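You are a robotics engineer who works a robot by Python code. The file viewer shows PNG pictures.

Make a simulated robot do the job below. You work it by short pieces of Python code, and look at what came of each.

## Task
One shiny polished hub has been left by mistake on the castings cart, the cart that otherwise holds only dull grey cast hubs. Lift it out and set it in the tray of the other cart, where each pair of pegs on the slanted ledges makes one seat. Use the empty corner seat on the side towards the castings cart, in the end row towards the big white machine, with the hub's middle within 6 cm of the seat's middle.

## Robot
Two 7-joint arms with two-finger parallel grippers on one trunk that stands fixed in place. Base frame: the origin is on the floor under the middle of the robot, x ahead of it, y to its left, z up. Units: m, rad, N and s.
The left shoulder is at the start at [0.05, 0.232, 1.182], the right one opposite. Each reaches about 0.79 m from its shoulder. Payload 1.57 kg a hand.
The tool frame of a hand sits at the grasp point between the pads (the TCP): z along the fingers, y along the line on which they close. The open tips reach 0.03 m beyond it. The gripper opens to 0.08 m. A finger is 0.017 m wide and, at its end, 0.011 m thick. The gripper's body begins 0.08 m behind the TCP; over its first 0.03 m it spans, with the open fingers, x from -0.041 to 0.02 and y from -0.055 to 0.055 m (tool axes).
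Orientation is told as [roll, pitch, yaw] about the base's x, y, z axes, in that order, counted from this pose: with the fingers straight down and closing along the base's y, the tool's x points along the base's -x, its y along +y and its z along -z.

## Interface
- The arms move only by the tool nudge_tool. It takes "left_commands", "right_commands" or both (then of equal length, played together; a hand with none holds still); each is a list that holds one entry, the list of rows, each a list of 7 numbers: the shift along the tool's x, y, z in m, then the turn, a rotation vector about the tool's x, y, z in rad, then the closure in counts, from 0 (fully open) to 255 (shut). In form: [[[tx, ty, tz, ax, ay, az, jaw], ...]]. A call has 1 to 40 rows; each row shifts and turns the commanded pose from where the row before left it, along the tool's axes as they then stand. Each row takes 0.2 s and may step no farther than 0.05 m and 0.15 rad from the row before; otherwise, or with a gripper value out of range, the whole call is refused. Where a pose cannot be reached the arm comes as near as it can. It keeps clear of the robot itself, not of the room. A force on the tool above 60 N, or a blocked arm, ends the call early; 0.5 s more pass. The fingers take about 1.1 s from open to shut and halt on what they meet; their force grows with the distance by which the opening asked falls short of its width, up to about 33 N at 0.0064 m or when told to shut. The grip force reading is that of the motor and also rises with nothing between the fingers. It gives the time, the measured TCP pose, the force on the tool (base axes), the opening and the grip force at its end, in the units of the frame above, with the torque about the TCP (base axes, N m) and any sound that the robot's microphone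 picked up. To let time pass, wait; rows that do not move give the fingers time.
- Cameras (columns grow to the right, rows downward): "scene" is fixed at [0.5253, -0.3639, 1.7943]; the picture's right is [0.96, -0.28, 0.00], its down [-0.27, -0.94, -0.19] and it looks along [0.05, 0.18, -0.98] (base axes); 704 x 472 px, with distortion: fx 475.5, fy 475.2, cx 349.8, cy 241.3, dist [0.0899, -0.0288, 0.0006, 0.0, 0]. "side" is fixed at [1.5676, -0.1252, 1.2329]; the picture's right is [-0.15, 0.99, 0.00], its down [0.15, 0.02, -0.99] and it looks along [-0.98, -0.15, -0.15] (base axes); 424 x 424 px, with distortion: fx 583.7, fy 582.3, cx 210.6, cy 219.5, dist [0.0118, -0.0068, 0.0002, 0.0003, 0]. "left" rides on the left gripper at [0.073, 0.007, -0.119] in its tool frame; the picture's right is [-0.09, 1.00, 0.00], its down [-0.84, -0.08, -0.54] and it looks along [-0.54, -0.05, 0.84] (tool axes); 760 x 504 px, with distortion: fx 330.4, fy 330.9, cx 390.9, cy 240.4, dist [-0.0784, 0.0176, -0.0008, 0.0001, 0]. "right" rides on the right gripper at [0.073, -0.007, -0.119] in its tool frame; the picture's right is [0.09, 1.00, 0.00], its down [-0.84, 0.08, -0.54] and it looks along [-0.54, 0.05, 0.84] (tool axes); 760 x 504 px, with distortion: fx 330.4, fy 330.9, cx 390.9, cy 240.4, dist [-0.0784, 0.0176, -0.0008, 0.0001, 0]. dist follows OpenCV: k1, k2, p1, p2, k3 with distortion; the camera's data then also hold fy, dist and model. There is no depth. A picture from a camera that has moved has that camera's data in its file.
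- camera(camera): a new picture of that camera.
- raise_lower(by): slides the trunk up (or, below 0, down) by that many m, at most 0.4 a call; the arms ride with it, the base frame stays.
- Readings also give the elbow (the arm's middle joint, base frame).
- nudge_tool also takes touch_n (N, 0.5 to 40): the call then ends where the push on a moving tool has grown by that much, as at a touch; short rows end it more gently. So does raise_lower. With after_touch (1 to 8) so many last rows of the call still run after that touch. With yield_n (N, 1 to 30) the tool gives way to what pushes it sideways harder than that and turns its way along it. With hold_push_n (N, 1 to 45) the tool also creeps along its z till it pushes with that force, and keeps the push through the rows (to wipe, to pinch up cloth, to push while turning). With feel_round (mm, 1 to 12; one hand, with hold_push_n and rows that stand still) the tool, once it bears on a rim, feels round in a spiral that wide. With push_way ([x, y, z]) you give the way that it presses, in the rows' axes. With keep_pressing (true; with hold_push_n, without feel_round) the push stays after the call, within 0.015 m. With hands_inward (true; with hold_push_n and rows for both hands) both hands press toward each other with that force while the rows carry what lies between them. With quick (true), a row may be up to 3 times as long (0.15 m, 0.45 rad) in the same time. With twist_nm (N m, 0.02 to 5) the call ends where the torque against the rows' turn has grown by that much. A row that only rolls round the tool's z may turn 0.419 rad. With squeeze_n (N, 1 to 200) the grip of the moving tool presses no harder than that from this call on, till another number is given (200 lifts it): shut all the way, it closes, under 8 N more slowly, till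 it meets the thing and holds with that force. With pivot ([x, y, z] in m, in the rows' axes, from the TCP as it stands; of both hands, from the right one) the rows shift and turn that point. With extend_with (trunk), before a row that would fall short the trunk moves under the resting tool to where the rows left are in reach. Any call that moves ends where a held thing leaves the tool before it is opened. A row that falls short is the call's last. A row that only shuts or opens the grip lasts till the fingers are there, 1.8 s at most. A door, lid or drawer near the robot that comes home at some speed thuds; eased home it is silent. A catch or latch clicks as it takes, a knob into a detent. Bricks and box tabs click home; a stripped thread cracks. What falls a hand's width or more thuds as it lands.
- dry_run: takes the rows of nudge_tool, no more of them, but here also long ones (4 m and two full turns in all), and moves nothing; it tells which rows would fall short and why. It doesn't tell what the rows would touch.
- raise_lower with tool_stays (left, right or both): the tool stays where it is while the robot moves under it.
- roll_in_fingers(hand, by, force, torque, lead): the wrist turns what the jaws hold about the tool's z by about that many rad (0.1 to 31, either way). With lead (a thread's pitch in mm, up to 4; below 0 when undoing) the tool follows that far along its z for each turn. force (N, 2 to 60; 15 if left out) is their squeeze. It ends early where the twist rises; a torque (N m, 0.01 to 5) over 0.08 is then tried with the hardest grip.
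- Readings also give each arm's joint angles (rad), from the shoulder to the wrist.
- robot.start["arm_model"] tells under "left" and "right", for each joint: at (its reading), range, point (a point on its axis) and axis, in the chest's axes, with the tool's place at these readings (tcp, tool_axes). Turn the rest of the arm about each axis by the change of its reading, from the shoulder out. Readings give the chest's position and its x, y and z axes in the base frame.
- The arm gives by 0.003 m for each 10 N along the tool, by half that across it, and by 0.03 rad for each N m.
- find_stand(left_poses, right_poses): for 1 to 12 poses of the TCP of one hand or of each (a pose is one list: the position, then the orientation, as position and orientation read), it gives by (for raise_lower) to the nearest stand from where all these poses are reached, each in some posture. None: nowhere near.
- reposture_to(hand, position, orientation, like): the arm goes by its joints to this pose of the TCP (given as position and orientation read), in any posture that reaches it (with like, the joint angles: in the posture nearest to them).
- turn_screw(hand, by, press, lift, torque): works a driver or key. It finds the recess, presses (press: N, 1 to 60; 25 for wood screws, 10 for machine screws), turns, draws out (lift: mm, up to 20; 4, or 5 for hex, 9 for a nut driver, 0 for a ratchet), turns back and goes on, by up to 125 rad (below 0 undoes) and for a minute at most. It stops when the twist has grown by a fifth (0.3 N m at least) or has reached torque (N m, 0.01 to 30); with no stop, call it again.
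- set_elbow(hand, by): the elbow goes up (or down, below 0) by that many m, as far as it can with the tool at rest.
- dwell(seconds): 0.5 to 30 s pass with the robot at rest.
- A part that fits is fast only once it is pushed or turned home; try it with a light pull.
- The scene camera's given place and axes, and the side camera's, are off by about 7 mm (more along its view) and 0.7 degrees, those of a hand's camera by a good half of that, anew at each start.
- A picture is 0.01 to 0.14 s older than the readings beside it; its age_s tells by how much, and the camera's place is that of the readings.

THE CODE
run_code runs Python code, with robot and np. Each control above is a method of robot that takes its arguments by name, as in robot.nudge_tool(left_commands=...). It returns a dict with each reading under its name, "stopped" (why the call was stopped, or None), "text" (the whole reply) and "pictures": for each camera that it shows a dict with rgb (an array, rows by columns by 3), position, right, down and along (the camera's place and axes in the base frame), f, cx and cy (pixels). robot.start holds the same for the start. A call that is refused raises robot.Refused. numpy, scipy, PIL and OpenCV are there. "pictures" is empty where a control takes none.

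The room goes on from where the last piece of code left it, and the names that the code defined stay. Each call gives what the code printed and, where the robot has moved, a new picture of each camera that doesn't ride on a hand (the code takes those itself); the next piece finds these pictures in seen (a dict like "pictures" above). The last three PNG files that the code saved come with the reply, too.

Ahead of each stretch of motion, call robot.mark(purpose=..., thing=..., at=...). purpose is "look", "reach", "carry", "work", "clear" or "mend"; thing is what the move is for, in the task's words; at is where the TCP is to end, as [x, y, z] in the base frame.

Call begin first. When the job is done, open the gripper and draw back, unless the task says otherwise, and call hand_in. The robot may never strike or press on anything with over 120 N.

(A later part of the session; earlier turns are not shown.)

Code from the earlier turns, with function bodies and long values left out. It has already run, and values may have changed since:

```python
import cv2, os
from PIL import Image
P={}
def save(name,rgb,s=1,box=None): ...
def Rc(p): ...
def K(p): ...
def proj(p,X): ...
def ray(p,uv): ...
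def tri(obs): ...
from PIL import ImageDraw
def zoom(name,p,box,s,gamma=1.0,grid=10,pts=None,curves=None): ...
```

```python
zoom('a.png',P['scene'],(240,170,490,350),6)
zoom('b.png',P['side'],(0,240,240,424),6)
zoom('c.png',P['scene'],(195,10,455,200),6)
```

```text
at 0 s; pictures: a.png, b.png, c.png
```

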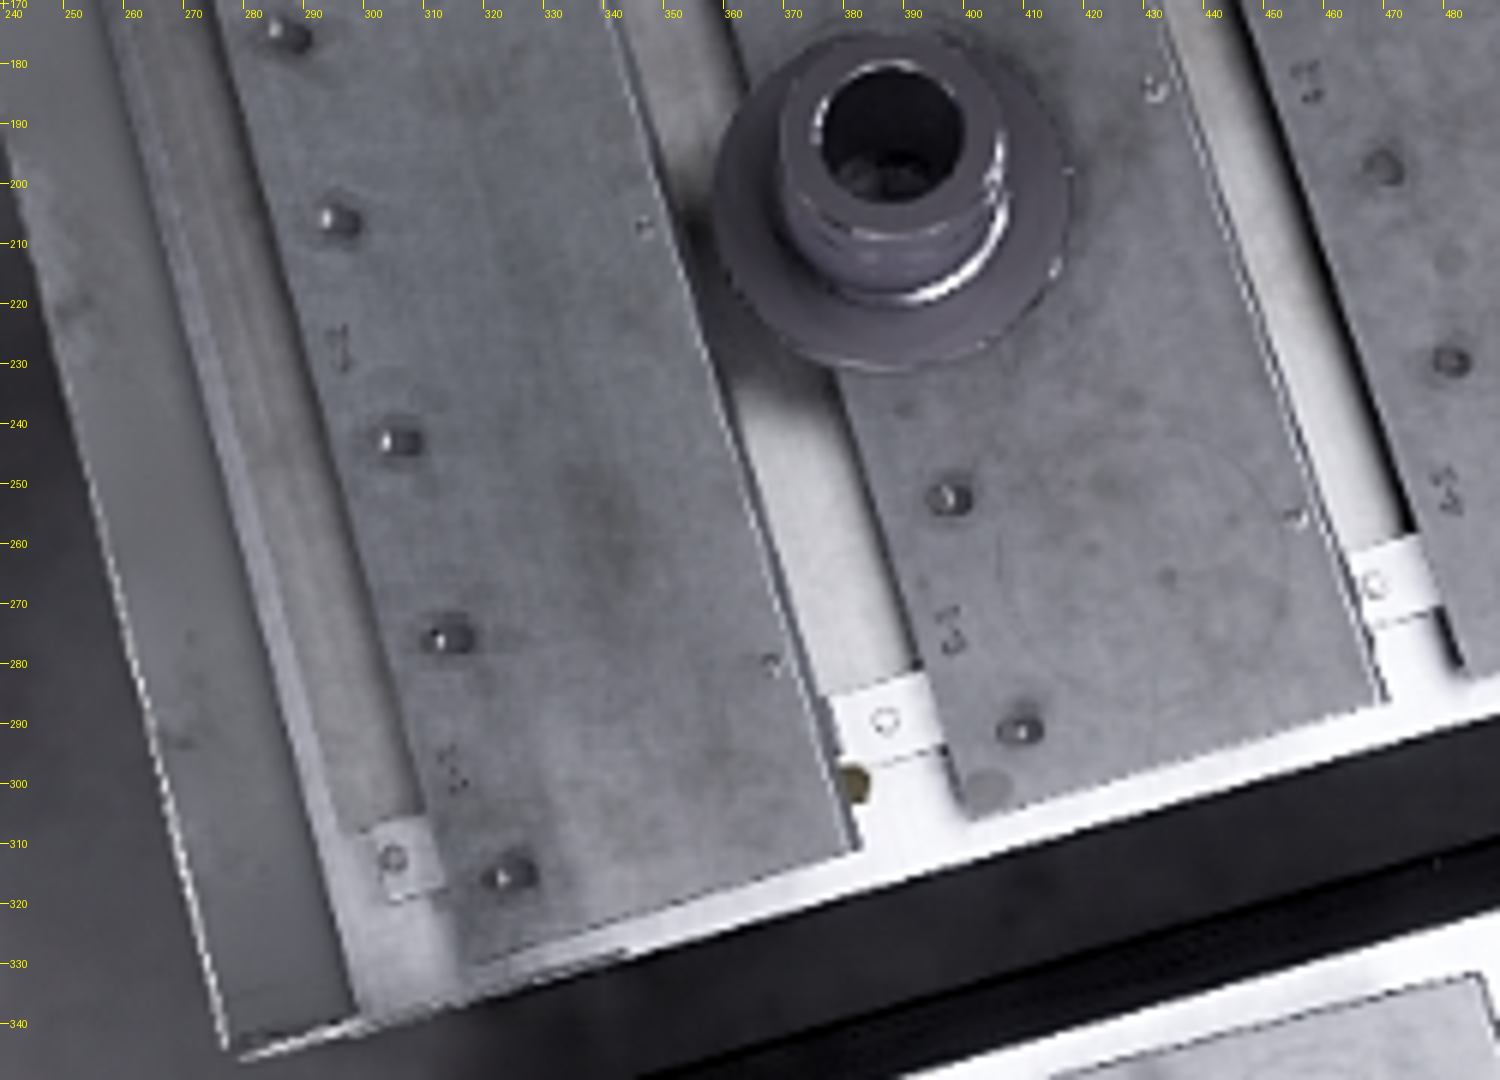

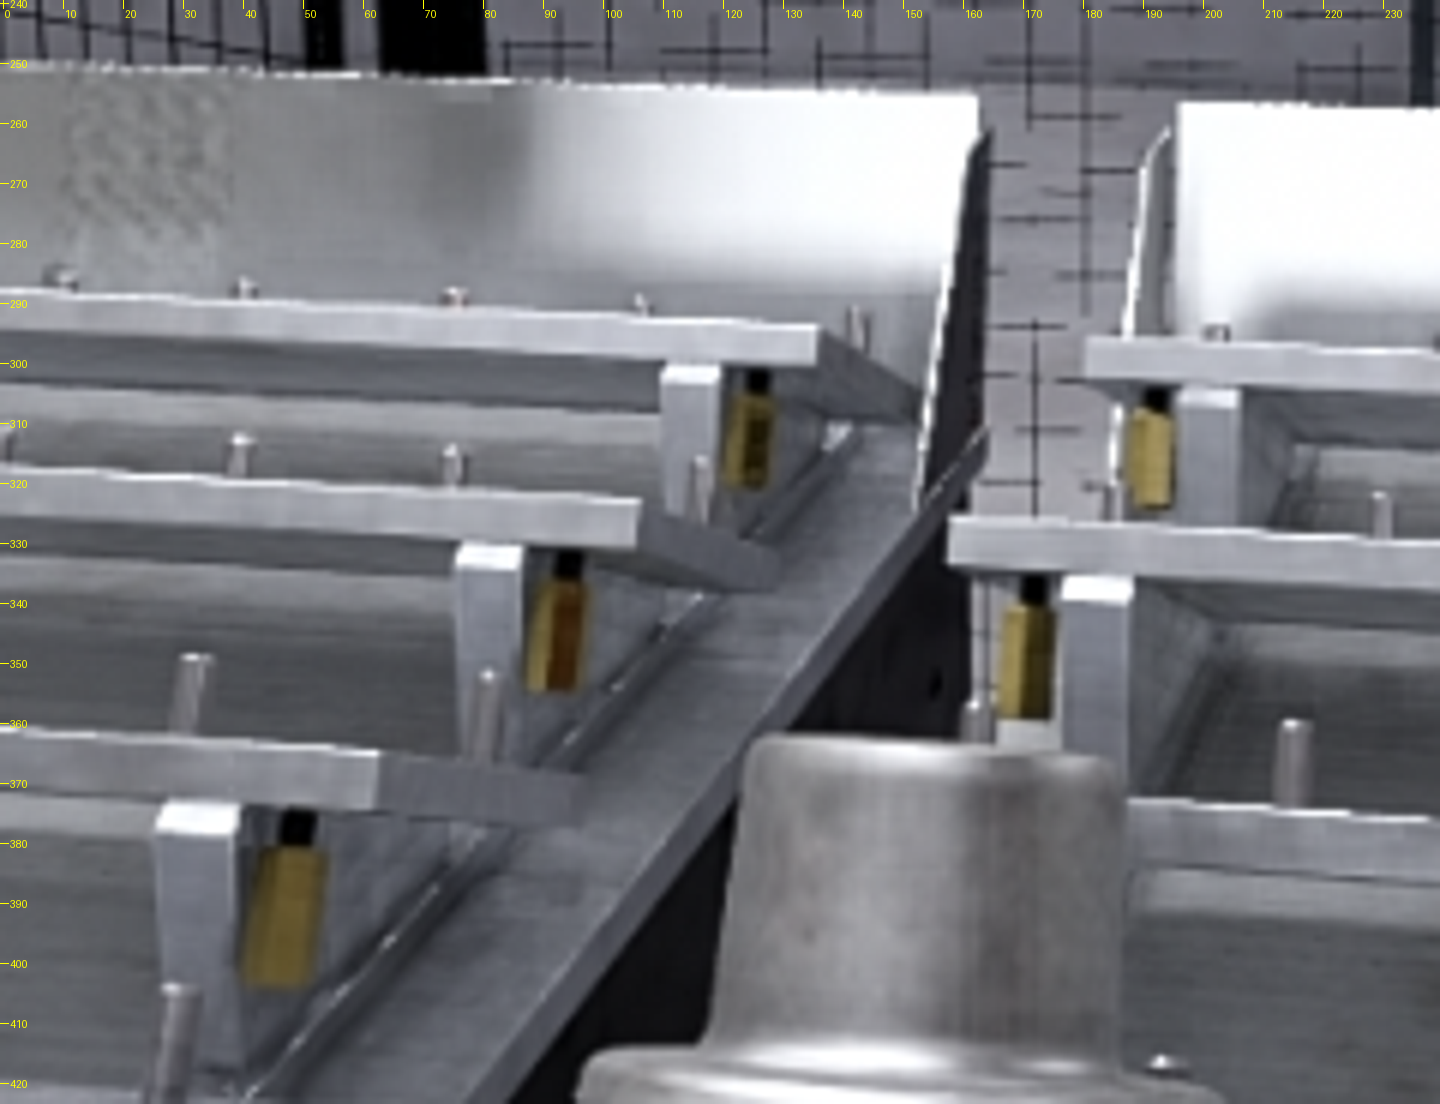

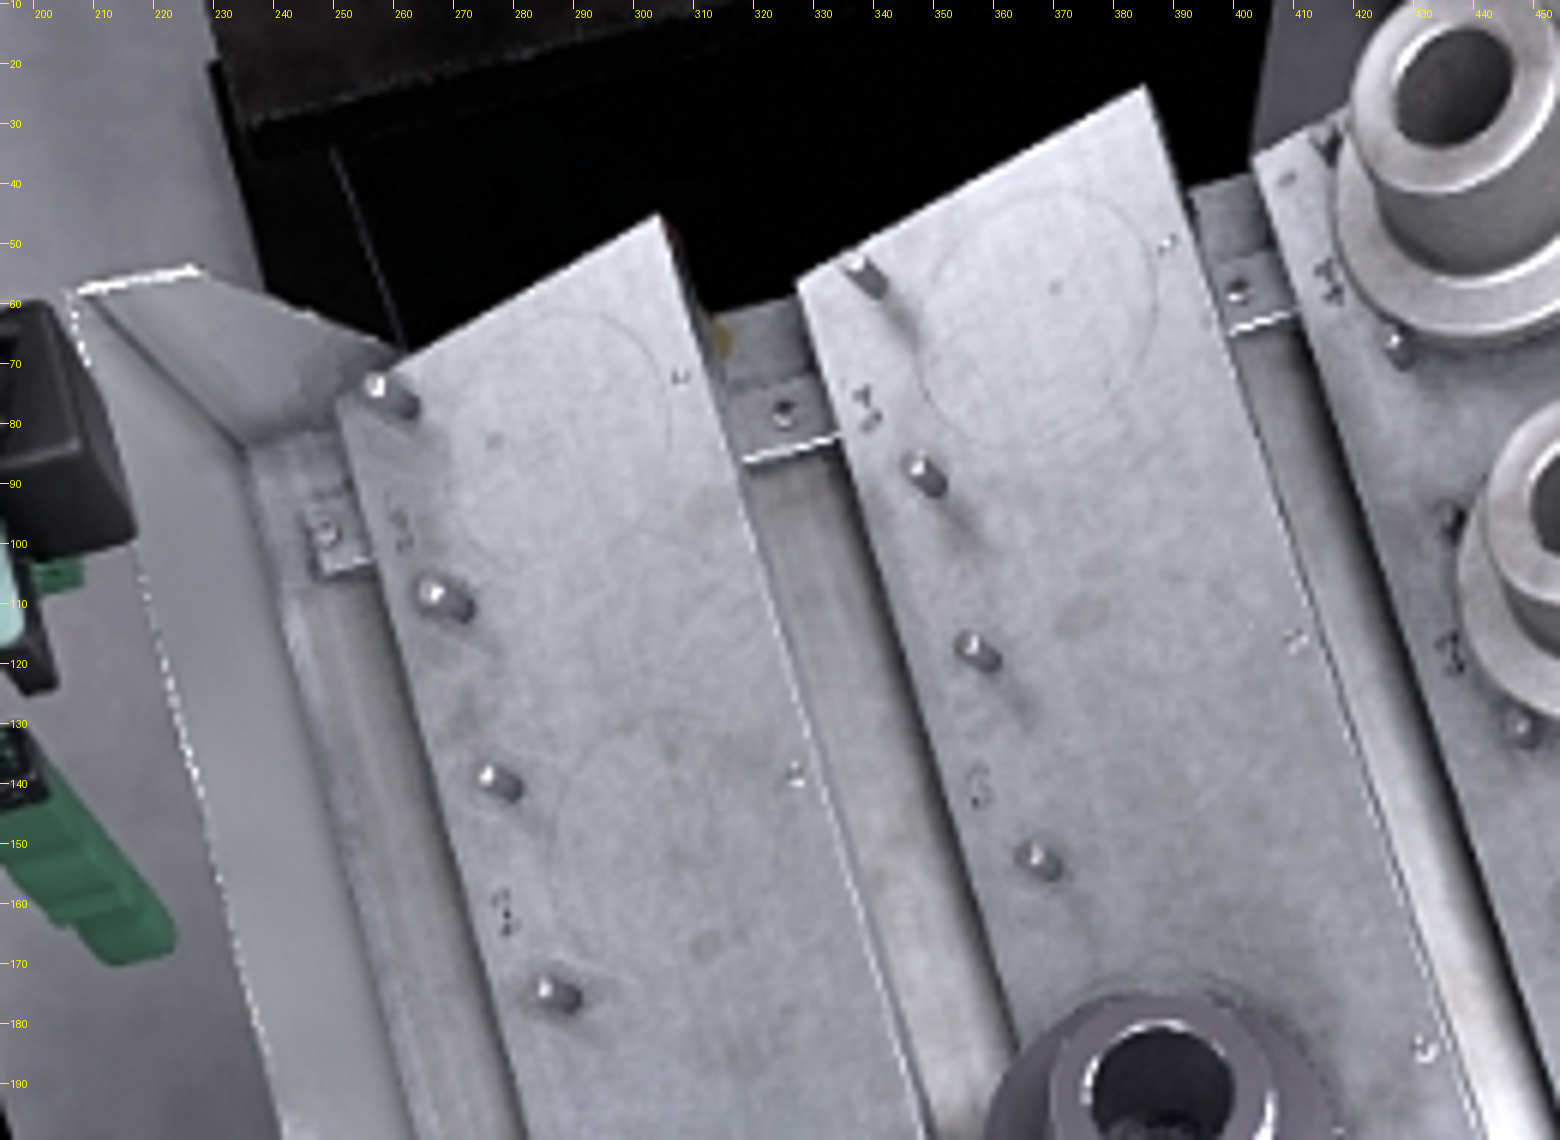

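```python
from scipy.optimize import least_squares
from scipy.spatial.transform import Rotation as Rot
def Z(cam,x0,y0,s): return lambda X,Y:(cam,(x0+X/s-.5,y0+Y/s-.5))
lA=Z('left',0,120,6); lC=Z('left',180,90,3); rB=Z('right',150,130,5)
s1=Z('scene',270,330,5); s2=Z('scene',240,170,6); s3=Z('scene',195,10,6); sd=Z('side',0,240,6)
OBS={
'R6p8':[lA(697,413),s1(355,263),sd(857,310)],
'R6p8b':[lA(770,414),s1(372,254)],
'R6p7':[lA(420,443),s1(409,484),rB(560,343),sd(640,298)],
'R6p7b':[lA(500,444),s1(427,468),rB(591,343)],
'R6p6':[lA(187,470),s1(462,684),rB(327,325),sd(454,292)],
'R6p6b':[lA(274,469),s1(479,666),rB(363,326)],
'R6s4':[lA(704,823),s1(650,306)],
'R6s3':[lA(232,860),rB(233,651)],
'R5p8':[lA(1010,962),s1(793,135),rB(854,814),sd(702,459)],
'R5p7':[lA(765,977),s1(859,354),sd(452,449)],
'R5p6':[lA(568,990),s1(920,548),sd(241,437)],
'Rrail':[s1(285,336),rB(790,187)],
'Lrail1':[s2(393,858),rB(1343,236),lA(1282,153)],
'L6p1':[s2(498,877),lA(1170,360),rB(1274,398),sd(1216,328)],
'L6p2':[s2(435,639),lC(208,254)],
'L6p3':[s2(392,441),lC(351,240)],
'L6p4':[s2(333,218),lC(526,224)],
'L6p5':[s3(550,991),lC(680,211)],
'L6p6':[s3(491,777),lC(855,195)],
'L6p7':[s3(433,595),lC(1010,182)],
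'L6p8':[s3(378,387),lC(1184,171)],
'Lrail2':[s3(328,533),lC(1105,73)],
'L6s1':[s2(773,664),rB(1366,740),lC(177,474)],
'L6s2':[s2(644,226),lC(470,452)],
'L6s3':[s3(795,773),lC(776,429)],
'L6s4':[s3(680,376),lC(1086,405)],
'L5p1':[s2(1017,731),rB(1219,843),sd(1112,484)],
'L5p2':[s2(947,497),rB(1443,856),sd(1381,494)],
'L6c1':[s2(856,850),lA(1206,822),rB(1170,750),sd(1086,338)],
'R6c':[s1(630,139),sd(817,325)],
'L6c2':[s3(658,213),lC(1206,412)],
'R5c':[s1(1083,12),sd(640,499)],
'L5c':[s2(1383,702),sd(949,516)],
'Rwall':[s1(90,288),sd(977,95),rB(885,157)],
'Lwall':[s2(226,1048),sd(1178,102),lA(716,86)],
}
def adj(p,v):
    q=dict(p); R=Rot.from_rotvec(v[3:]).as_matrix()
    q['position']=p['position']+v[:3]
    for k in ['right','down','along']: q[k]=R@p[k]
    return q
def bundle(P,OBS):
    cams=list(P.keys()); names=list(OBS)
    X0=np.array([tri([(P[c],uv) for c,uv in OBS[n]])[0] for n in names])
    sig={c:((.005,.008) if c in('scene','side') else (.003,.005)) for c in cams}
    def f(x):
        Q={c:adj(P[c],x[6*i:6*i+6]) for i,c in enumerate(cams)}
        X=x[6*len(cams):].reshape(-1,3); r=[]
        for n,Xn in zip(names,X):
            for c,uv in OBS[n]: r+=list((proj(Q[c],Xn)[0]-uv)/0.5)
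        for i,c in enumerate(cams):
            r+=list(x[6*i:6*i+3]/sig[c][0])+list(x[6*i+3:6*i+6]/sig[c][1])
        return np.array(r)
    s=least_squares(f,np.r_[np.zeros(6*len(cams)),X0.ravel()],loss='soft_l1',f_scale=2,x_scale=0.005)
    Q={c:adj(P[c],s.x[6*i:6*i+6]) for i,c in enumerate(cams)}
    X=dict(zip(names,s.x[6*len(cams):].reshape(-1,3)))
    for i,c in enumerate(cams): print(c,np.round(s.x[6*i:6*i+6],4))
    for n in names: print(n,np.round(X[n],4),[np.round(proj(Q[c],X[n])[0]-uv,1).tolist() for c,uv in OBS[n]])
    return Q,X
Q,X=bundle(P,OBS)
```

```text
scene [-0.0017  0.0037 -0.0018  0.0006  0.0086  0.01  ]
side [ 0.     -0.0039 -0.0026  0.0029 -0.0013  0.0025]
left [ 0.0013  0.0019 -0.0023 -0.0002 -0.0006  0.0005]
right [-0.0007 -0.0018  0.0047  0.0035 -0.0061 -0.0002]
R6p8 [ 0.4766 -0.4357  0.916 ] [[0.4, 0.4], [-0.6, 0.5], [-0.0, -0.0]]
R6p8b [ 0.4843 -0.4351  0.8977] [[-0.2, -0.2], [0.3, -0.2]]
R6p7 [ 0.4761 -0.5106  0.9162] [[-0.1, 0.2], [-0.2, 0.6], [0.5, 0.0], [-0.0, 0.1]]
R6p7b [ 0.484  -0.5091  0.8993] [[-0.2, -0.1], [0.3, -0.3], [-0.0, -0.1]]
R6p6 [ 0.4763 -0.5755  0.916 ] [[0.2, -0.0], [-0.3, 0.5], [0.1, 0.2], [0.0, -0.1]]
R6p6b [ 0.4841 -0.5746  0.899 ] [[-0.2, -0.1], [0.4, -0.5], [-0.2, -0.2]]
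R6s4 [ 0.5728 -0.4733  0.9389] [[-0.1, -0.1], [0.2, -0.2]]
R6s3 [ 0.573  -0.6127  0.9393] [[0.0, -0.0], [-0.0, 0.0]]
R5p8 [ 0.6395 -0.4353  0.9163] [[-0.2, 0.1], [0.1, 0.3], [0.1, 0.1], [0.5, 0.3]]
R5p7 [ 0.6393 -0.5109  0.916 ] [[0.1, -0.1], [0.1, 0.1], [0.1, -0.1]]
R5p6 [ 0.6396 -0.5752  0.916 ] [[-0.1, 0.0], [0.1, 0.0], [0.2, 0.1]]
Rrail [ 0.444  -0.4566  0.8718] [[0.0, 0.1], [0.1, 0.0]]
Lrail1 [ 0.4443 -0.2982  0.8725] [[0.2, -0.0], [0.1, -0.2], [-0.1, 0.1]]
L6p1 [ 0.4762 -0.316   0.9154] [[-0.3, 0.5], [0.4, 0.1], [0.2, 0.1], [-0.4, -0.1]]
L6p2 [ 0.4768 -0.2399  0.9146] [[-0.0, 0.0], [0.0, 0.0]]
L6p3 [ 0.4786 -0.1761  0.911 ] [[-0.4, 0.6], [0.3, 0.3]]
L6p4 [ 0.4794 -0.0995  0.9083] [[-0.1, 0.2], [0.1, 0.1]]
L6p5 [ 0.4795 -0.0332  0.9079] [[0.2, -0.5], [-0.2, -0.2]]
L6p6 [0.4787 0.0419 0.9089] [[0.0, -0.1], [-0.1, -0.0]]
L6p7 [0.4764 0.1062 0.914 ] [[0.0, -0.3], [-0.2, -0.1]]
L6p8 [0.4766 0.1802 0.9156] [[0.0, 0.2], [0.1, 0.0]]
Lrail2 [0.4445 0.1594 0.8719] [[-0.0, 0.1], [0.0, 0.0]]
L6s1 [ 0.5738 -0.2782  0.9392] [[0.1, 0.1], [0.2, -0.3], [-0.0, 0.3]]
L6s2 [ 0.5732 -0.1368  0.9397] [[0.1, -0.2], [-0.1, -0.1]]
L6s3 [0.573  0.0029 0.9405] [[0.0, -0.1], [-0.1, -0.0]]
L6s4 [0.5727 0.1426 0.9411] [[0.0, 0.0], [0.0, 0.0]]
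L5p1 [ 0.6411 -0.3159  0.9163] [[0.0, 0.2], [-0.2, 0.1], [0.4, 0.0]]
L5p2 [ 0.6406 -0.2408  0.9169] [[-0.4, 0.3], [0.1, 0.5], [0.0, 0.3]]
L6c1 [ 0.5816 -0.337   0.9418] [[-0.2, -0.2], [0.9, -0.3], [-0.6, 0.1], [-0.4, -0.6]]
R6c [ 0.5817 -0.4189  0.941 ] [[-0.1, -0.1], [-0.2, -0.0]]
L6c2 [0.5804 0.1985 0.9425] [[-0.0, -0.0], [-0.0, -0.0]]
R5c [ 0.7453 -0.4186  0.9412] [[-0.3, -0.5], [-0.5, -0.1]]
L5c [ 0.7443 -0.3374  0.9407] [[0.0, 0.0], [0.0, 0.0]]
Rwall [ 0.3953 -0.4133  0.9724] [[0.1, -0.6], [0.3, -0.0], [-0.5, -0.1]]
Lwall [ 0.3955 -0.3424  0.9722] [[0.4, -0.4], [-0.0, 0.1], [-0.2, -0.2]]
at 0 s; pictures: none, as the robot has not moved
```

```python
hs=Z('scene',330,150,8); hl=Z('left',280,220,8); hr=Z('right',430,260,8); hd=Z('side',230,260,8)
E={'bore':[hs(376,340),hs(567,335),hs(470,250),hs(470,431),hs(403,402),hs(540,402),hs(403,277),hs(538,273),
           hl(340,678),hl(593,682),hl(465,585),hl(465,773),hl(375,612),hl(555,612),hl(555,748),
           hr(510,670),hr(640,574),hr(718,625),hr(560,600),hr(680,692),hd(385,190),hd(598,212)],
   'top':[hs(321,345),hs(618,350),hs(470,472),hs(360,435),hl(275,670),hl(657,680),hl(465,535),hl(465,815),hl(330,770),hl(600,775),
          hr(457,680),hr(490,605),hr(550,562),hr(640,538),hd(330,197),hd(650,228),hd(490,168),hd(490,243),hd(380,218),hd(620,245)],
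   'fl':[hs(230,425),hs(712,410),hs(465,655),hs(688,518),hs(300,595),hs(625,595),hs(290,275),hl(183,465),hl(773,470),hl(480,236),hl(635,280),hl(250,325),hl(255,620),hl(700,630),
         hr(255,515),hr(310,367),hr(390,302),hr(490,258),hr(330,605),hr(400,632),hd(183,440),hd(745,510),hd(240,490),hd(350,528),hd(450,550),hd(685,548),hd(260,398)]}
def axis(a,b): 
    v=np.array([a,b,1.]); return v/np.linalg.norm(v)
def circ(c,n,r,N=240):
    u=np.cross([0,1,0],n);u/=np.linalg.norm(u);v=np.cross(n,u);t=np.linspace(0,2*np.pi,N)
    return c+r*(np.outer(np.cos(t),u)+np.outer(np.sin(t),v))
def dist_curve(cv,uv):
    a=cv[:-1];b=cv[1:];d=b-a;t=np.clip(((uv-a)*d).sum(1)/(d*d).sum(1),0,1)
    return np.min(np.linalg.norm(a+d*t[:,None]-uv,axis=1))
def hubc(x):
    n=axis(x[3],x[4]);c=x[:3]
    return {'bore':circ(c,n,x[5]),'top':circ(c,n,x[6]),'fl':circ(c-n*x[8],n,x[7])}
def fh(x):
    C=hubc(x);return np.array([dist_curve(proj(Q[c],C[k]),np.array(uv)) for k in E for c,uv in E[k]])
c0=tri([(Q['scene'],hs(471,340)[1]),(Q['left'],hl(466,679)[1]),(Q['side'],hd(490,205)[1])]);print(c0)
s=least_squares(fh,np.r_[c0[0],0,0,.02,.031,.053,.05],loss='soft_l1',x_scale=[.002]*3+[.02]*2+[.002]*4)
H=s.x;print(np.round(H,4),np.round(s.fun,1))
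n=axis(H[3],H[4]);print(n,np.degrees(np.arccos(n[2])))
C=hubc(H)
for nm,c,box in [('a.png','scene',(340,155,440,245)),('b.png','left',(290,235,390,330)),('c.png','side',(235,265,345,350))]:
    zoom(nm,Q[c],box,9,curves=[proj(Q[c],v) for v in C.values()])
```

```text
(array([ 0.64813472, -0.14201745,  0.98650334]), [array([ 0. , -0.4]), array([-0.2, -0.2]), array([-0.2,  0. ])])
[ 0.6485 -0.1417  0.987  -0.03    0.0878  0.0212  0.0322  0.0558  0.0547] [0.  0.4 0.7 0.7 0.3 0.2 0.4 0.5 0.2 0.4 0.  0.2 0.2 0.3 0.4 0.4 0.3 0.6
 0.2 0.2 0.1 0.3 0.6 0.2 0.2 0.9 0.3 0.5 0.1 0.2 0.2 0.1 0.7 0.2 0.3 0.8
 0.6 0.2 0.  0.2 0.  0.3 0.1 0.3 0.8 0.1 1.1 0.  0.1 0.  0.1 0.3 0.4 0.4
 0.3 0.2 0.2 0.4 0.6 0.6 0.2 0.5 0.2 0.6 0.  0.1 0.2 0.1 0.9]
[-0.02988415  0.08738079  0.99572664] 5.298797173490871
at 0 s; pictures: a.png, b.png, c.png
```

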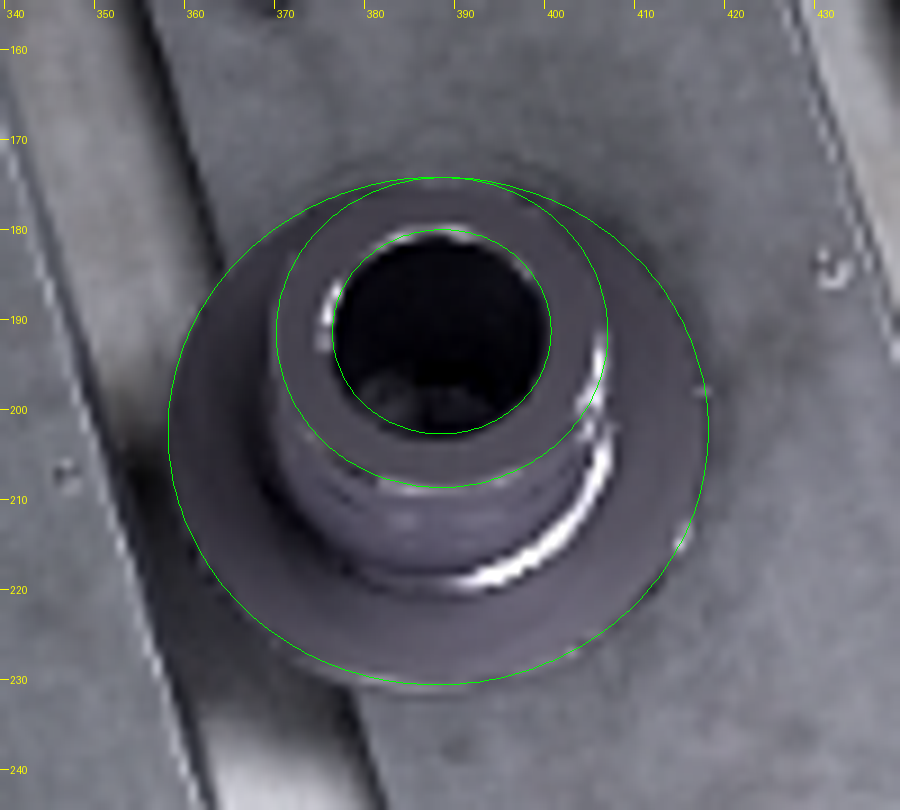

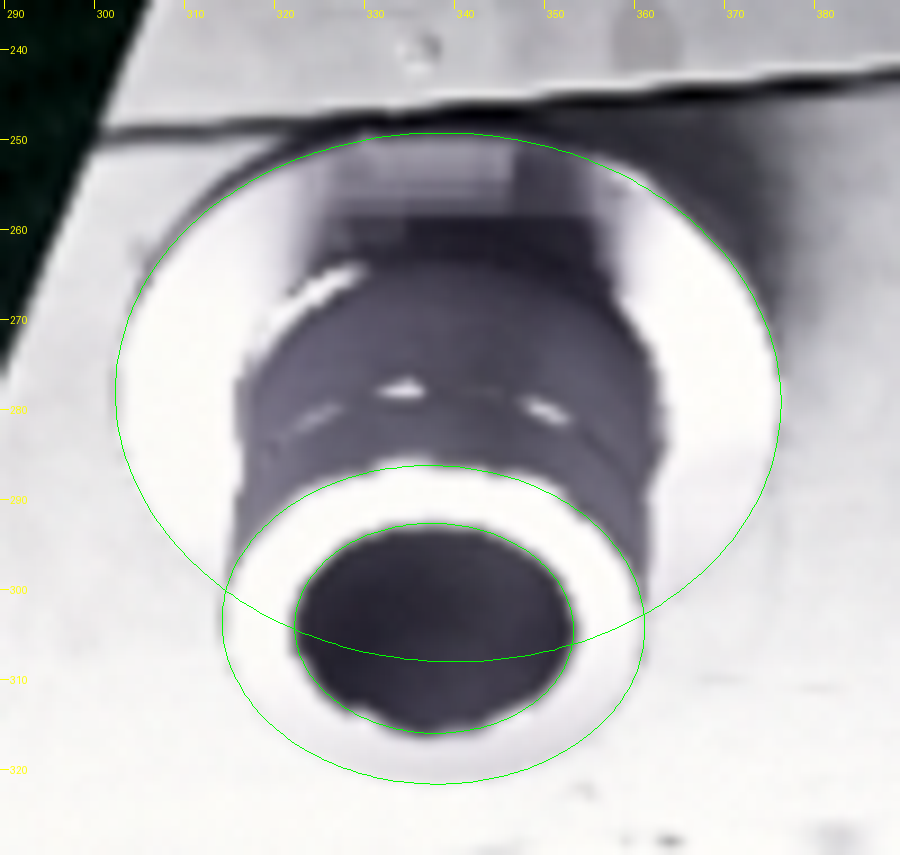

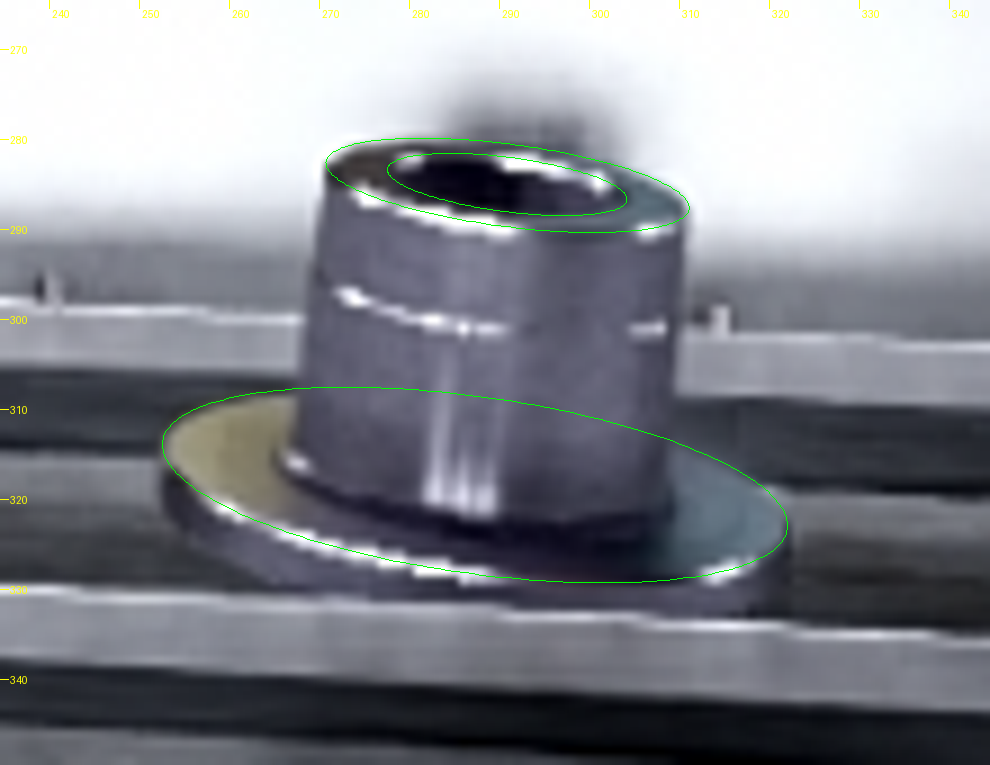

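```python
sl=np.radians(24.0)
nL=np.array([-np.sin(sl),0,np.cos(sl)]); uL=np.array([np.cos(sl),0,np.sin(sl)])
pegmid=np.array([0.484,-0.4728,0.8985])
seat=pegmid+0.0475*uL
def hubcurves(b,n): return [circ(b+n*0.065,n,.0212),circ(b+n*.065,n,.0322),circ(b+n*.0105,n,.056),circ(b,n,.056)]
cv=[proj(Q['scene'],v) for v in hubcurves(seat+[3*0.1632,-0.14,0],nL)]
pp=[proj(Q['scene'],pegmid+[3*.1632,-.14+dy,0]+nL*.019)[0] for dy in(-.0375,.0375)]
zoom('a.png',Q['scene'],(600,350,704,460),9,curves=cv,pts=pp)
R0=np.array([[-1,0,0],[0,1,0],[0,0,-1.]])
def rpy2R(o): return Rot.from_euler('xyz',o).as_matrix()@R0
def R2rpy(R): return Rot.from_matrix(R@R0.T).as_euler('xyz')
def toolR(n,yaw,tilt):
    y=np.array([-np.sin(yaw),np.cos(yaw),0]); y=y-n*(y@n); y/=np.linalg.norm(y)
    z=-n; x=np.cross(y,z)
    R=np.c_[x,y,z]
    return Rot.from_rotvec(-tilt*y).as_matrix()@R
def rows_from(p,R,path):
    rows=[]
    for p1,R1,j in path:
        rows.append([*(R.T@(p1-p)),*Rot.from_matrix(R.T@R1).as_rotvec(),j]); p,R=p1,R1
    return [[float(v) for v in r[:6]]+[int(r[6])] for r in rows]
top=H[:3]; nH=axis(H[3],H[4])
p0=np.array(robot.start['right_position']); Rs=rpy2R(robot.start['right_orientation'])
for tilt in (10,13,16):
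    Rg=toolR(nH,np.radians(5),np.radians(tilt)); pg=top-nH*0.022
    Rp=toolR(nL,0,np.radians(tilt)); pp_=seat+nL*0.043
    w=pg-0.21*Rg[:,2]; print(tilt,np.round(Rg[:,2],3),np.linalg.norm(w-[.05,-.232,1.182]))
    path=[(pg+nH*.09,Rg,0),(pg,Rg,0),(pg+[0,0,.08],Rg,0),(pp_+nL*.08,Rp,0),(pp_,Rp,0)]
    print(robot.dry_run(right_commands=[rows_from(p0,Rs,path)])['text'])
```

```text
10 [ 0.202 -0.071 -0.977] 0.5662904373405151
right hand would fall short: row 1, 2, 3, 4 (row 1: joint 1, 2 at its end (1 is at the shoulder); short by 0.138 m and 0.07 rad; another posture of the arm reaches the last pose; with extend_with the robot looks for a place from which the rows are in reach)
13 [ 0.253 -0.066 -0.965] 0.5556584314569064
right hand would fall short: row 1, 2, 3, 4 (row 1: joint 1, 2 at its end (1 is at the shoulder); short by 0.132 m and 0.087 rad; another posture of the arm reaches the last pose; with extend_with the robot looks for a place from which the rows are in reach)
16 [ 0.303 -0.06  -0.951] 0.5451941603044086
right hand would fall short: row 1, 2, 3, 4 (row 1: joint 1, 2 at its end (1 is at the shoulder); short by 0.125 m and 0.105 rad; another posture of the arm reaches the last pose; with extend_with the robot looks for a place from which the rows are in reach)
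at 0 s; pictures: scene, side, a.png
```

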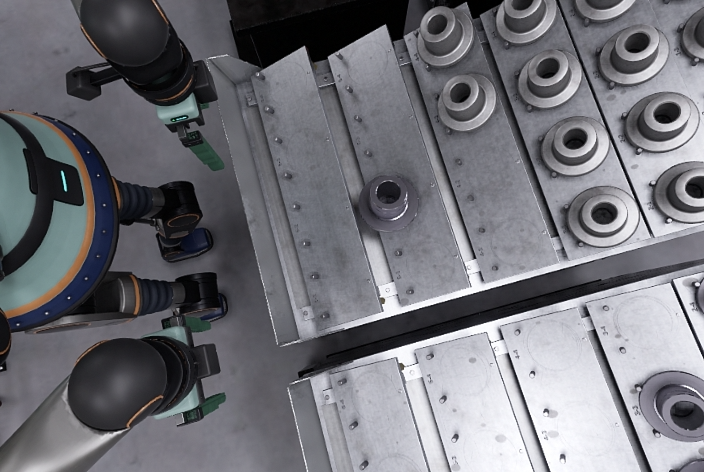

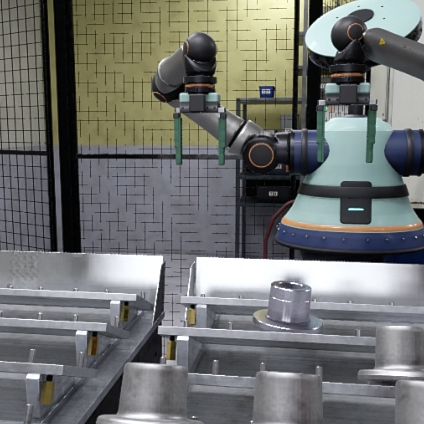

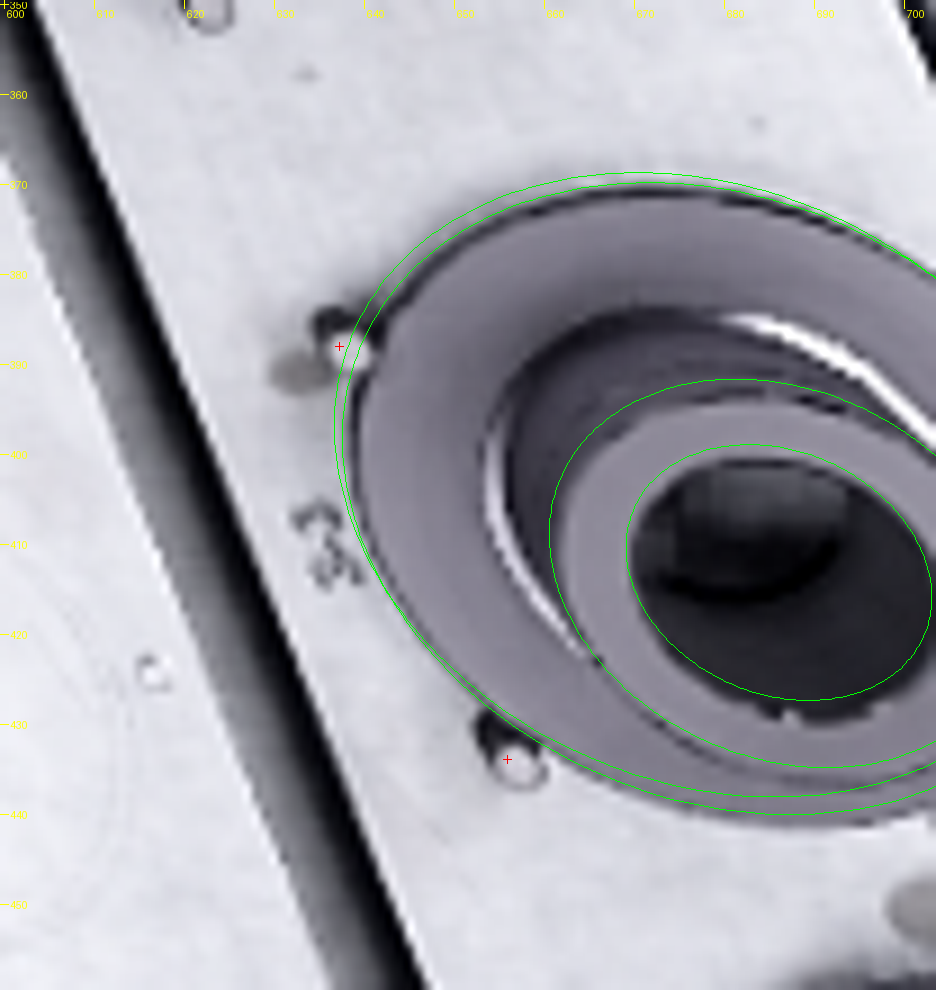

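```python
AM=robot.start['arm_model']
def fk(q,hand='right',chest=np.array([0,0,1.182])):
    m=AM[hand];R=np.eye(3);t=np.zeros(3);pts=[]
    for i in range(7):
        a=np.array(m['axis'][i]);a=a/np.linalg.norm(a);p=np.array(m['point'][i])
        pts.append(R@p+t+chest)
        Ri=Rot.from_rotvec(a*(q[i]-m['at'][i])).as_matrix()
        t=R@(p-Ri@p)+t;R=R@Ri
    return R@np.array(m['tcp'])+t+chest,R@np.array(m['tool_axes']).T,np.array(pts)
rng=np.array(AM['right']['range']);q0=np.array(robot.start['right_joint angles'])
def ik(p,R,qi,w=1e-3,chest=np.array([0,0,1.182])):
    def f(q):
        a,b,_=fk(q,chest=chest);return np.r_[a-p,0.2*Rot.from_matrix(b@R.T).as_rotvec(),w*(q-qi)]
    s=least_squares(f,np.clip(qi,rng[:,0]+.031,rng[:,1]-.031),bounds=(rng[:,0]+.03,rng[:,1]-.03),max_nfev=80)
    return s.x,np.linalg.norm(s.fun[:6])
tilt=np.radians(15)
Rg=toolR(nH,np.radians(5),tilt); pg=top-nH*0.022
Rp=toolR(nL,0,tilt); pp_=seat+nL*0.043
rs=np.random.default_rng(0);S=[]
for i in range(40):
    q,e=ik(pg+nH*.08,Rg,rs.uniform(rng[:,0],rng[:,1]),w=1e-4)
    if e<1e-3:S.append(q)
for q in sorted(S,key=lambda q:np.abs(q-q0).sum()): print(np.round(q,2),'elbow',np.round(fk(q)[2][3],3),round(np.abs(q-q0).sum(),2),'margin',round(np.min(np.minimum(q-rng[:,0],rng[:,1]-q)),2))
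```

```text
[ 1.58  0.17 -1.29  0.78 -1.98  1.57 -2.67] elbow [ 0.343 -0.263  1.191] 7.85 margin 0.33
[ 1.7   0.19 -1.61  0.78 -1.68  1.45 -2.64] elbow [ 0.341 -0.267  1.22 ] 8.07 margin 0.36
[ 1.73  0.18 -1.68  0.78 -1.62  1.42 -2.64] elbow [ 0.34  -0.266  1.226] 8.13 margin 0.37
[ 1.75  0.18 -1.72  0.78 -1.58  1.4  -2.64] elbow [ 0.339 -0.266  1.23 ] 8.16 margin 0.37
[ 1.78  0.17 -1.82  0.78 -1.49  1.36 -2.64] elbow [ 0.338 -0.264  1.239] 8.26 margin 0.36
[ 1.97  0.06 -2.39  0.78 -0.92  1.16 -2.72] elbow [ 0.327 -0.237  1.283] 8.84 margin 0.18
[ 1.39  0.04 -0.67  0.78  0.55 -1.75  0.31] elbow [ 0.343 -0.231  1.143] 13.75 margin 0.25
[ 1.41  0.07 -0.78  0.78  0.66 -1.73  0.35] elbow [ 0.343 -0.239  1.15 ] 13.97 margin 0.28
[ 1.44  0.09 -0.86  0.78  0.75 -1.7   0.37] elbow [ 0.344 -0.245  1.156] 14.15 margin 0.3
[ 1.47  0.12 -0.95  0.78  0.84 -1.68  0.4 ] elbow [ 0.344 -0.25   1.163] 14.33 margin 0.33
[ 1.54  0.16 -1.17  0.78  1.05 -1.61  0.45] elbow [ 0.344 -0.259  1.18 ] 14.76 margin 0.4
[ 1.56  0.16 -1.22  0.78  1.1  -1.59  0.46] elbow [ 0.344 -0.261  1.185] 14.87 margin 0.41
[ 1.64  0.18 -1.45  0.78  1.31 -1.51  0.49] elbow [ 0.342 -0.266  1.205] 15.33 margin 0.5
[ 1.68  0.19 -1.55  0.78  1.4  -1.47  0.5 ] elbow [ 0.341 -0.267  1.215] 15.53 margin 0.54
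[ 1.98  0.05 -2.43  0.78  2.26 -1.14  0.41] elbow [ 0.326 -0.234  1.286] 17.28 margin 0.14
at 0 s; pictures: none, as the robot has not moved
```

```python
qg=np.array([1.75,0.18,-1.72,0.78,-1.58,1.4,-2.64])
def slerp(Ra,Rb,t): return Ra@Rot.from_rotvec(t*Rot.from_matrix(Ra.T@Rb).as_rotvec()).as_matrix()
pre=pg+nH*0.125
qpre,e=ik(pre,Rg,qg);print('pre',np.round(pre,3),np.round(qpre,2),e)
for t in np.linspace(0,1,11):
    p,R,pts=fk(q0+(qpre-q0)*t);print(round(t,1),np.round(p,3),np.round(R[:,2],2),'elbow',np.round(pts[3],2))
for yawp in (0,-20):
    Rp=toolR(nL,np.radians(yawp),tilt)
    q=qpre;way=[(pre,Rg),(pg,Rg),(pg+[0,0,.07],Rg),(pp_+nL*.08,Rp),(pp_,Rp)]
    for (a,Ra),(b,Rb) in zip(way[:-1],way[1:]):
        for t in np.linspace(0,1,6)[1:]:
            q,e=ik(a+(b-a)*t,slerp(Ra,Rb,t),q)
        print(yawp,np.round(b,3),np.round(q,2),round(e,4),'elbow',np.round(fk(q)[2][3],3),'wrist',np.round(fk(q)[2][5],3))
    for c in ([.073,-.007,-.119],[.095,0.015,-.108],[.095,-0.03,-.108],[.02,0,-.08]): print('  cam',np.round(pp_+Rp@c,3))
print(robot.find_stand(right_poses=[[*map(float,p),*map(float,R2rpy(R))] for p,R in way]))
zoom('a.png',Q['scene'],(50,0,240,180),6,gamma=.6,pts=proj(Q['scene'],np.array([Q['left']['position']])))
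```

```text
pre [ 0.645 -0.133  1.09 ] [ 1.81  0.14 -1.7   0.71 -1.55  1.48 -2.68] 2.3417381172522325e-06
0.0 [ 0.341 -0.345  1.195] [ 0. -0. -1.] elbow [ 0.09 -0.47  1.35]
0.1 [ 0.352 -0.41   1.183] [ 0.11  0.18 -0.98] elbow [ 0.06 -0.5   1.3 ]
0.2 [ 0.365 -0.454  1.146] [ 0.2   0.34 -0.92] elbow [ 0.05 -0.52  1.24]
0.3 [ 0.389 -0.467  1.093] [ 0.23  0.47 -0.85] elbow [ 0.07 -0.53  1.19]
0.4 [ 0.426 -0.447  1.04 ] [ 0.22  0.57 -0.79] elbow [ 0.11 -0.52  1.14]
0.5 [ 0.47  -0.398  0.998] [ 0.16  0.64 -0.76] elbow [ 0.16 -0.5   1.11]
0.6 [ 0.514 -0.331  0.976] [ 0.08  0.64 -0.77] elbow [ 0.21 -0.46  1.1 ]
0.7 [ 0.552 -0.262  0.972] [ 0.01  0.56 -0.83] elbow [ 0.27 -0.42  1.12]
0.8 [ 0.585 -0.203  0.988] [ 0.01  0.41 -0.91] elbow [ 0.31 -0.37  1.15]
0.9 [ 0.616 -0.16   1.024] [ 0.1   0.19 -0.98] elbow [ 0.33 -0.31  1.2 ]
1.0 [ 0.645 -0.133  1.09 ] [ 0.29 -0.06 -0.96] elbow [ 0.34 -0.25  1.25]
0 [ 0.649 -0.144  0.965] [ 1.62  0.2  -1.77  0.81 -1.63  1.27 -2.6 ] 0.0 elbow [ 0.342 -0.272  1.192] wrist [ 0.589 -0.131  1.166]
0 [ 0.649 -0.144  1.035] [ 1.73  0.19 -1.73  0.78 -1.59  1.39 -2.65] 0.0 elbow [ 0.34  -0.27   1.225] wrist [ 0.589 -0.131  1.236]
0 [ 0.477 -0.473  1.03 ] [ 1.8   1.59 -1.76  1.85 -1.76  0.96 -2.82] 0.0 elbow [ 0.065 -0.527  1.182] wrist [ 0.345 -0.473  1.193]
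0 [ 0.51  -0.473  0.957] [ 1.66  1.46 -1.87  1.71 -1.83  0.71 -2.76] 0.0 elbow [ 0.103 -0.522  1.181] wrist [ 0.378 -0.473  1.12 ]
  cam [ 0.378 -0.48   1.004]
  cam [ 0.368 -0.458  0.981]
  cam [ 0.368 -0.503  0.981]
  cam [ 0.444 -0.473  1.007]
-20 [ 0.649 -0.144  0.965] [ 1.62  0.2  -1.77  0.81 -1.63  1.27 -2.6 ] 0.0 elbow [ 0.342 -0.272  1.192] wrist [ 0.589 -0.131  1.166]
-20 [ 0.649 -0.144  1.035] [ 1.73  0.19 -1.73  0.78 -1.59  1.39 -2.65] 0.0 elbow [ 0.34  -0.27   1.225] wrist [ 0.589 -0.131  1.236]
-20 [ 0.477 -0.473  1.03 ] [ 1.8   1.57 -1.76  1.89 -1.88  1.01 -2.39] 0.0 elbow [ 0.071 -0.527  1.183] wrist [ 0.348 -0.456  1.195]
-20 [ 0.51  -0.473  0.957] [ 1.66  1.44 -1.87  1.74 -1.98  0.78 -2.3 ] 0.0 elbow [ 0.109 -0.521  1.181] wrist [ 0.38  -0.456  1.121]
  cam [ 0.381 -0.447  1.005]
  cam [ 0.378 -0.421  0.986]
  cam [ 0.365 -0.463  0.98 ]
  cam [ 0.446 -0.46   1.008]
{'stopped': None, 'text': 'by: None', 'by': None, 'pictures': {}}
at 0 s; pictures: scene, side, a.png
```

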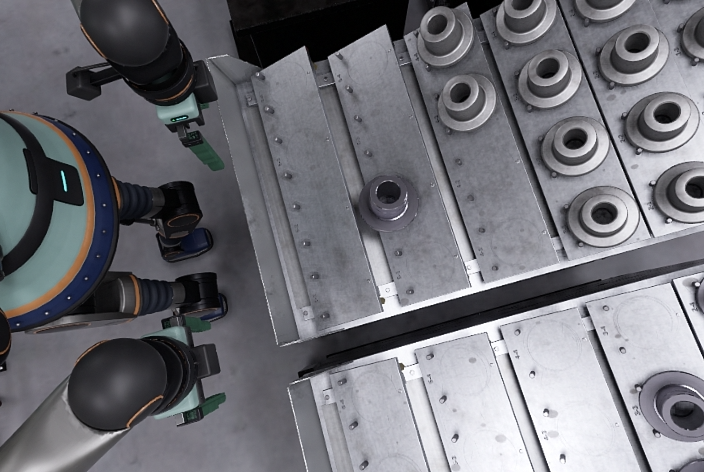

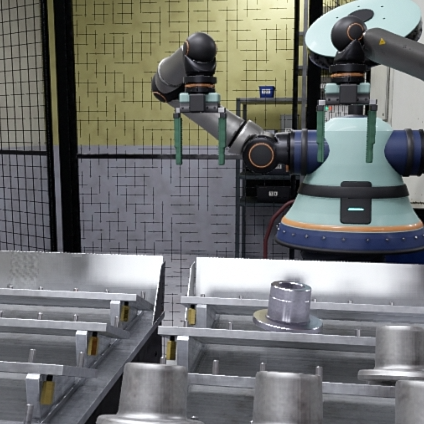

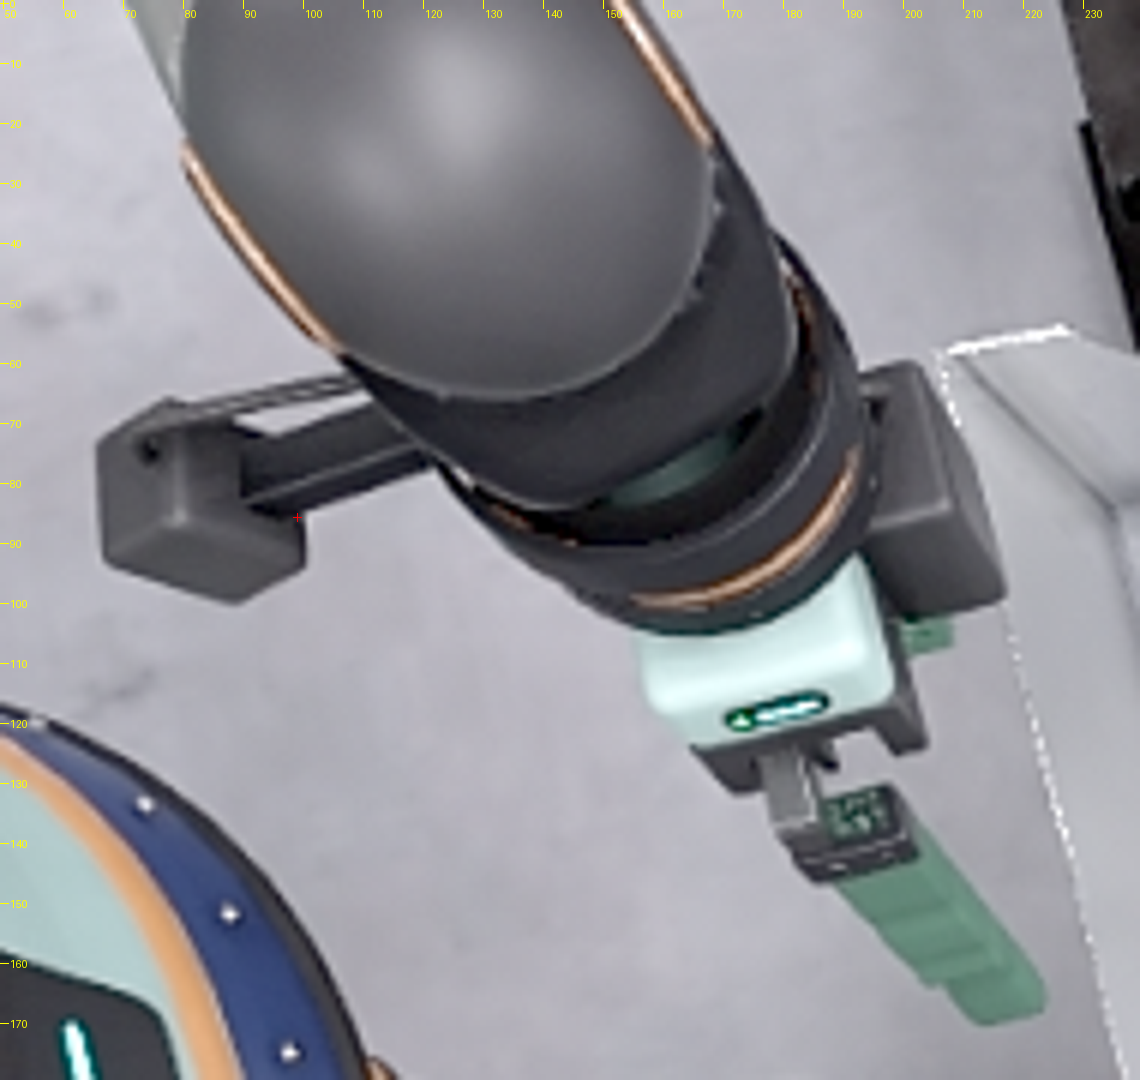

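```python
def fs(*poses): return robot.find_stand(right_poses=[[*map(float,p),*map(float,R2rpy(R))] for p,R in poses])['text']
for tl in (12,15,18,22):
    Rg=toolR(nH,np.radians(5),np.radians(tl));Rp=toolR(nL,0,np.radians(tl))
    print(tl,[fs(x) for x in [(pg+nH*.125,Rg),(pg+nH*.06,Rg),(pg,Rg),(pp_+nL*.08,Rp),(pp_,Rp)]])
```

```text
12 ['by: None', 'by: None', 'by: None', 'by: 0.0', 'by: 0.0']
15 ['by: None', 'by: 0.0', 'by: 0.0', 'by: 0.0', 'by: 0.0']
18 ['by: 0.0', 'by: 0.0', 'by: 0.0', 'by: 0.0', 'by: 0.0']
22 ['by: 0.0', 'by: 0.0', 'by: 0.0', 'by: 0.0', 'by: 0.0']
at 0 s; pictures: scene, side
```

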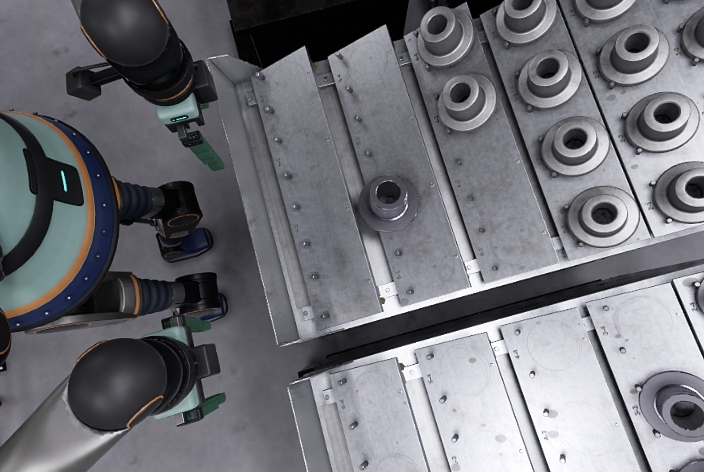

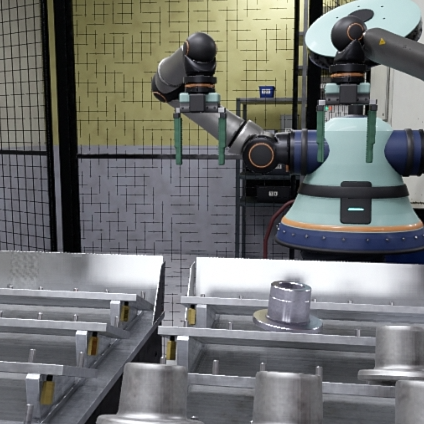

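```python
tilt=np.radians(17)
Rg=toolR(nH,np.radians(5),tilt)
pg=top-nH*0.028-0.013*Rg[:,2]
pre=pg-0.13*Rg[:,2]
qpre,e=ik(pre,Rg,qg);print(np.round(pg,4),np.round(pre,4),np.round(qpre,2),e,fs((pre,Rg),(pg,Rg)))
robot.mark(purpose='reach',thing='shiny polished hub',at=[float(v) for v in pg])
try:
    r=robot.reposture_to(hand='right',position=[float(v) for v in pre],orientation=[float(v) for v in R2rpy(Rg)],like=[float(v) for v in qpre])
    print(r['text'])
    W1=robot.camera(camera='right')['pictures']['right']
    save('right.png',W1['rgb'],1.5)
except robot.Refused as ex: print('refused',ex)
```

```text
[ 0.6452 -0.1433  0.9714] [ 0.6036 -0.1358  1.0944] [ 1.87  0.34 -1.7   1.13 -1.58  1.47 -2.45] 5.463791105548947e-06 by: 0.0
clock: 4.4
left_position: [0.4073, -0.0486, 1.2032]
left_orientation: [0.001, 0.001, 0.002]
left_force: [0.4, -0.1, -0.3]
left_moment: [0.0, -0.02, 0.02]
left_opening: 0.0799
left_grip_force: 0.0
left_joint angles: [2.056, -0.03, -1.431, 1.136, 1.976, -1.869, 1.265]
left_elbow: [0.3092, 0.2046, 1.3233]
right_position: [0.6034, -0.1352, 1.0934]
right_orientation: [-0.09, -0.32, 0.117]
right_force: [0.5, 0.2, 0.9]
right_moment: [0.03, 0.0, 0.0]
right_opening: 0.0802
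right_grip_force: 0.1
right_joint angles: [1.857, 0.342, -1.691, 1.136, -1.587, 1.471, -2.452]
right_elbow: [0.3263, -0.3151, 1.2614]
trunk travel left (down, up): [-0.35, 0.093]
chest position: [0.0002, -0.001, 1.1836]
chest axes: [[1.0, 0.0, -0.0001], [0.0, 1.0, 0.0001], [0.0001, -0.0001, 1.0]]
at 4 s; pictures: scene, side, right.png
```

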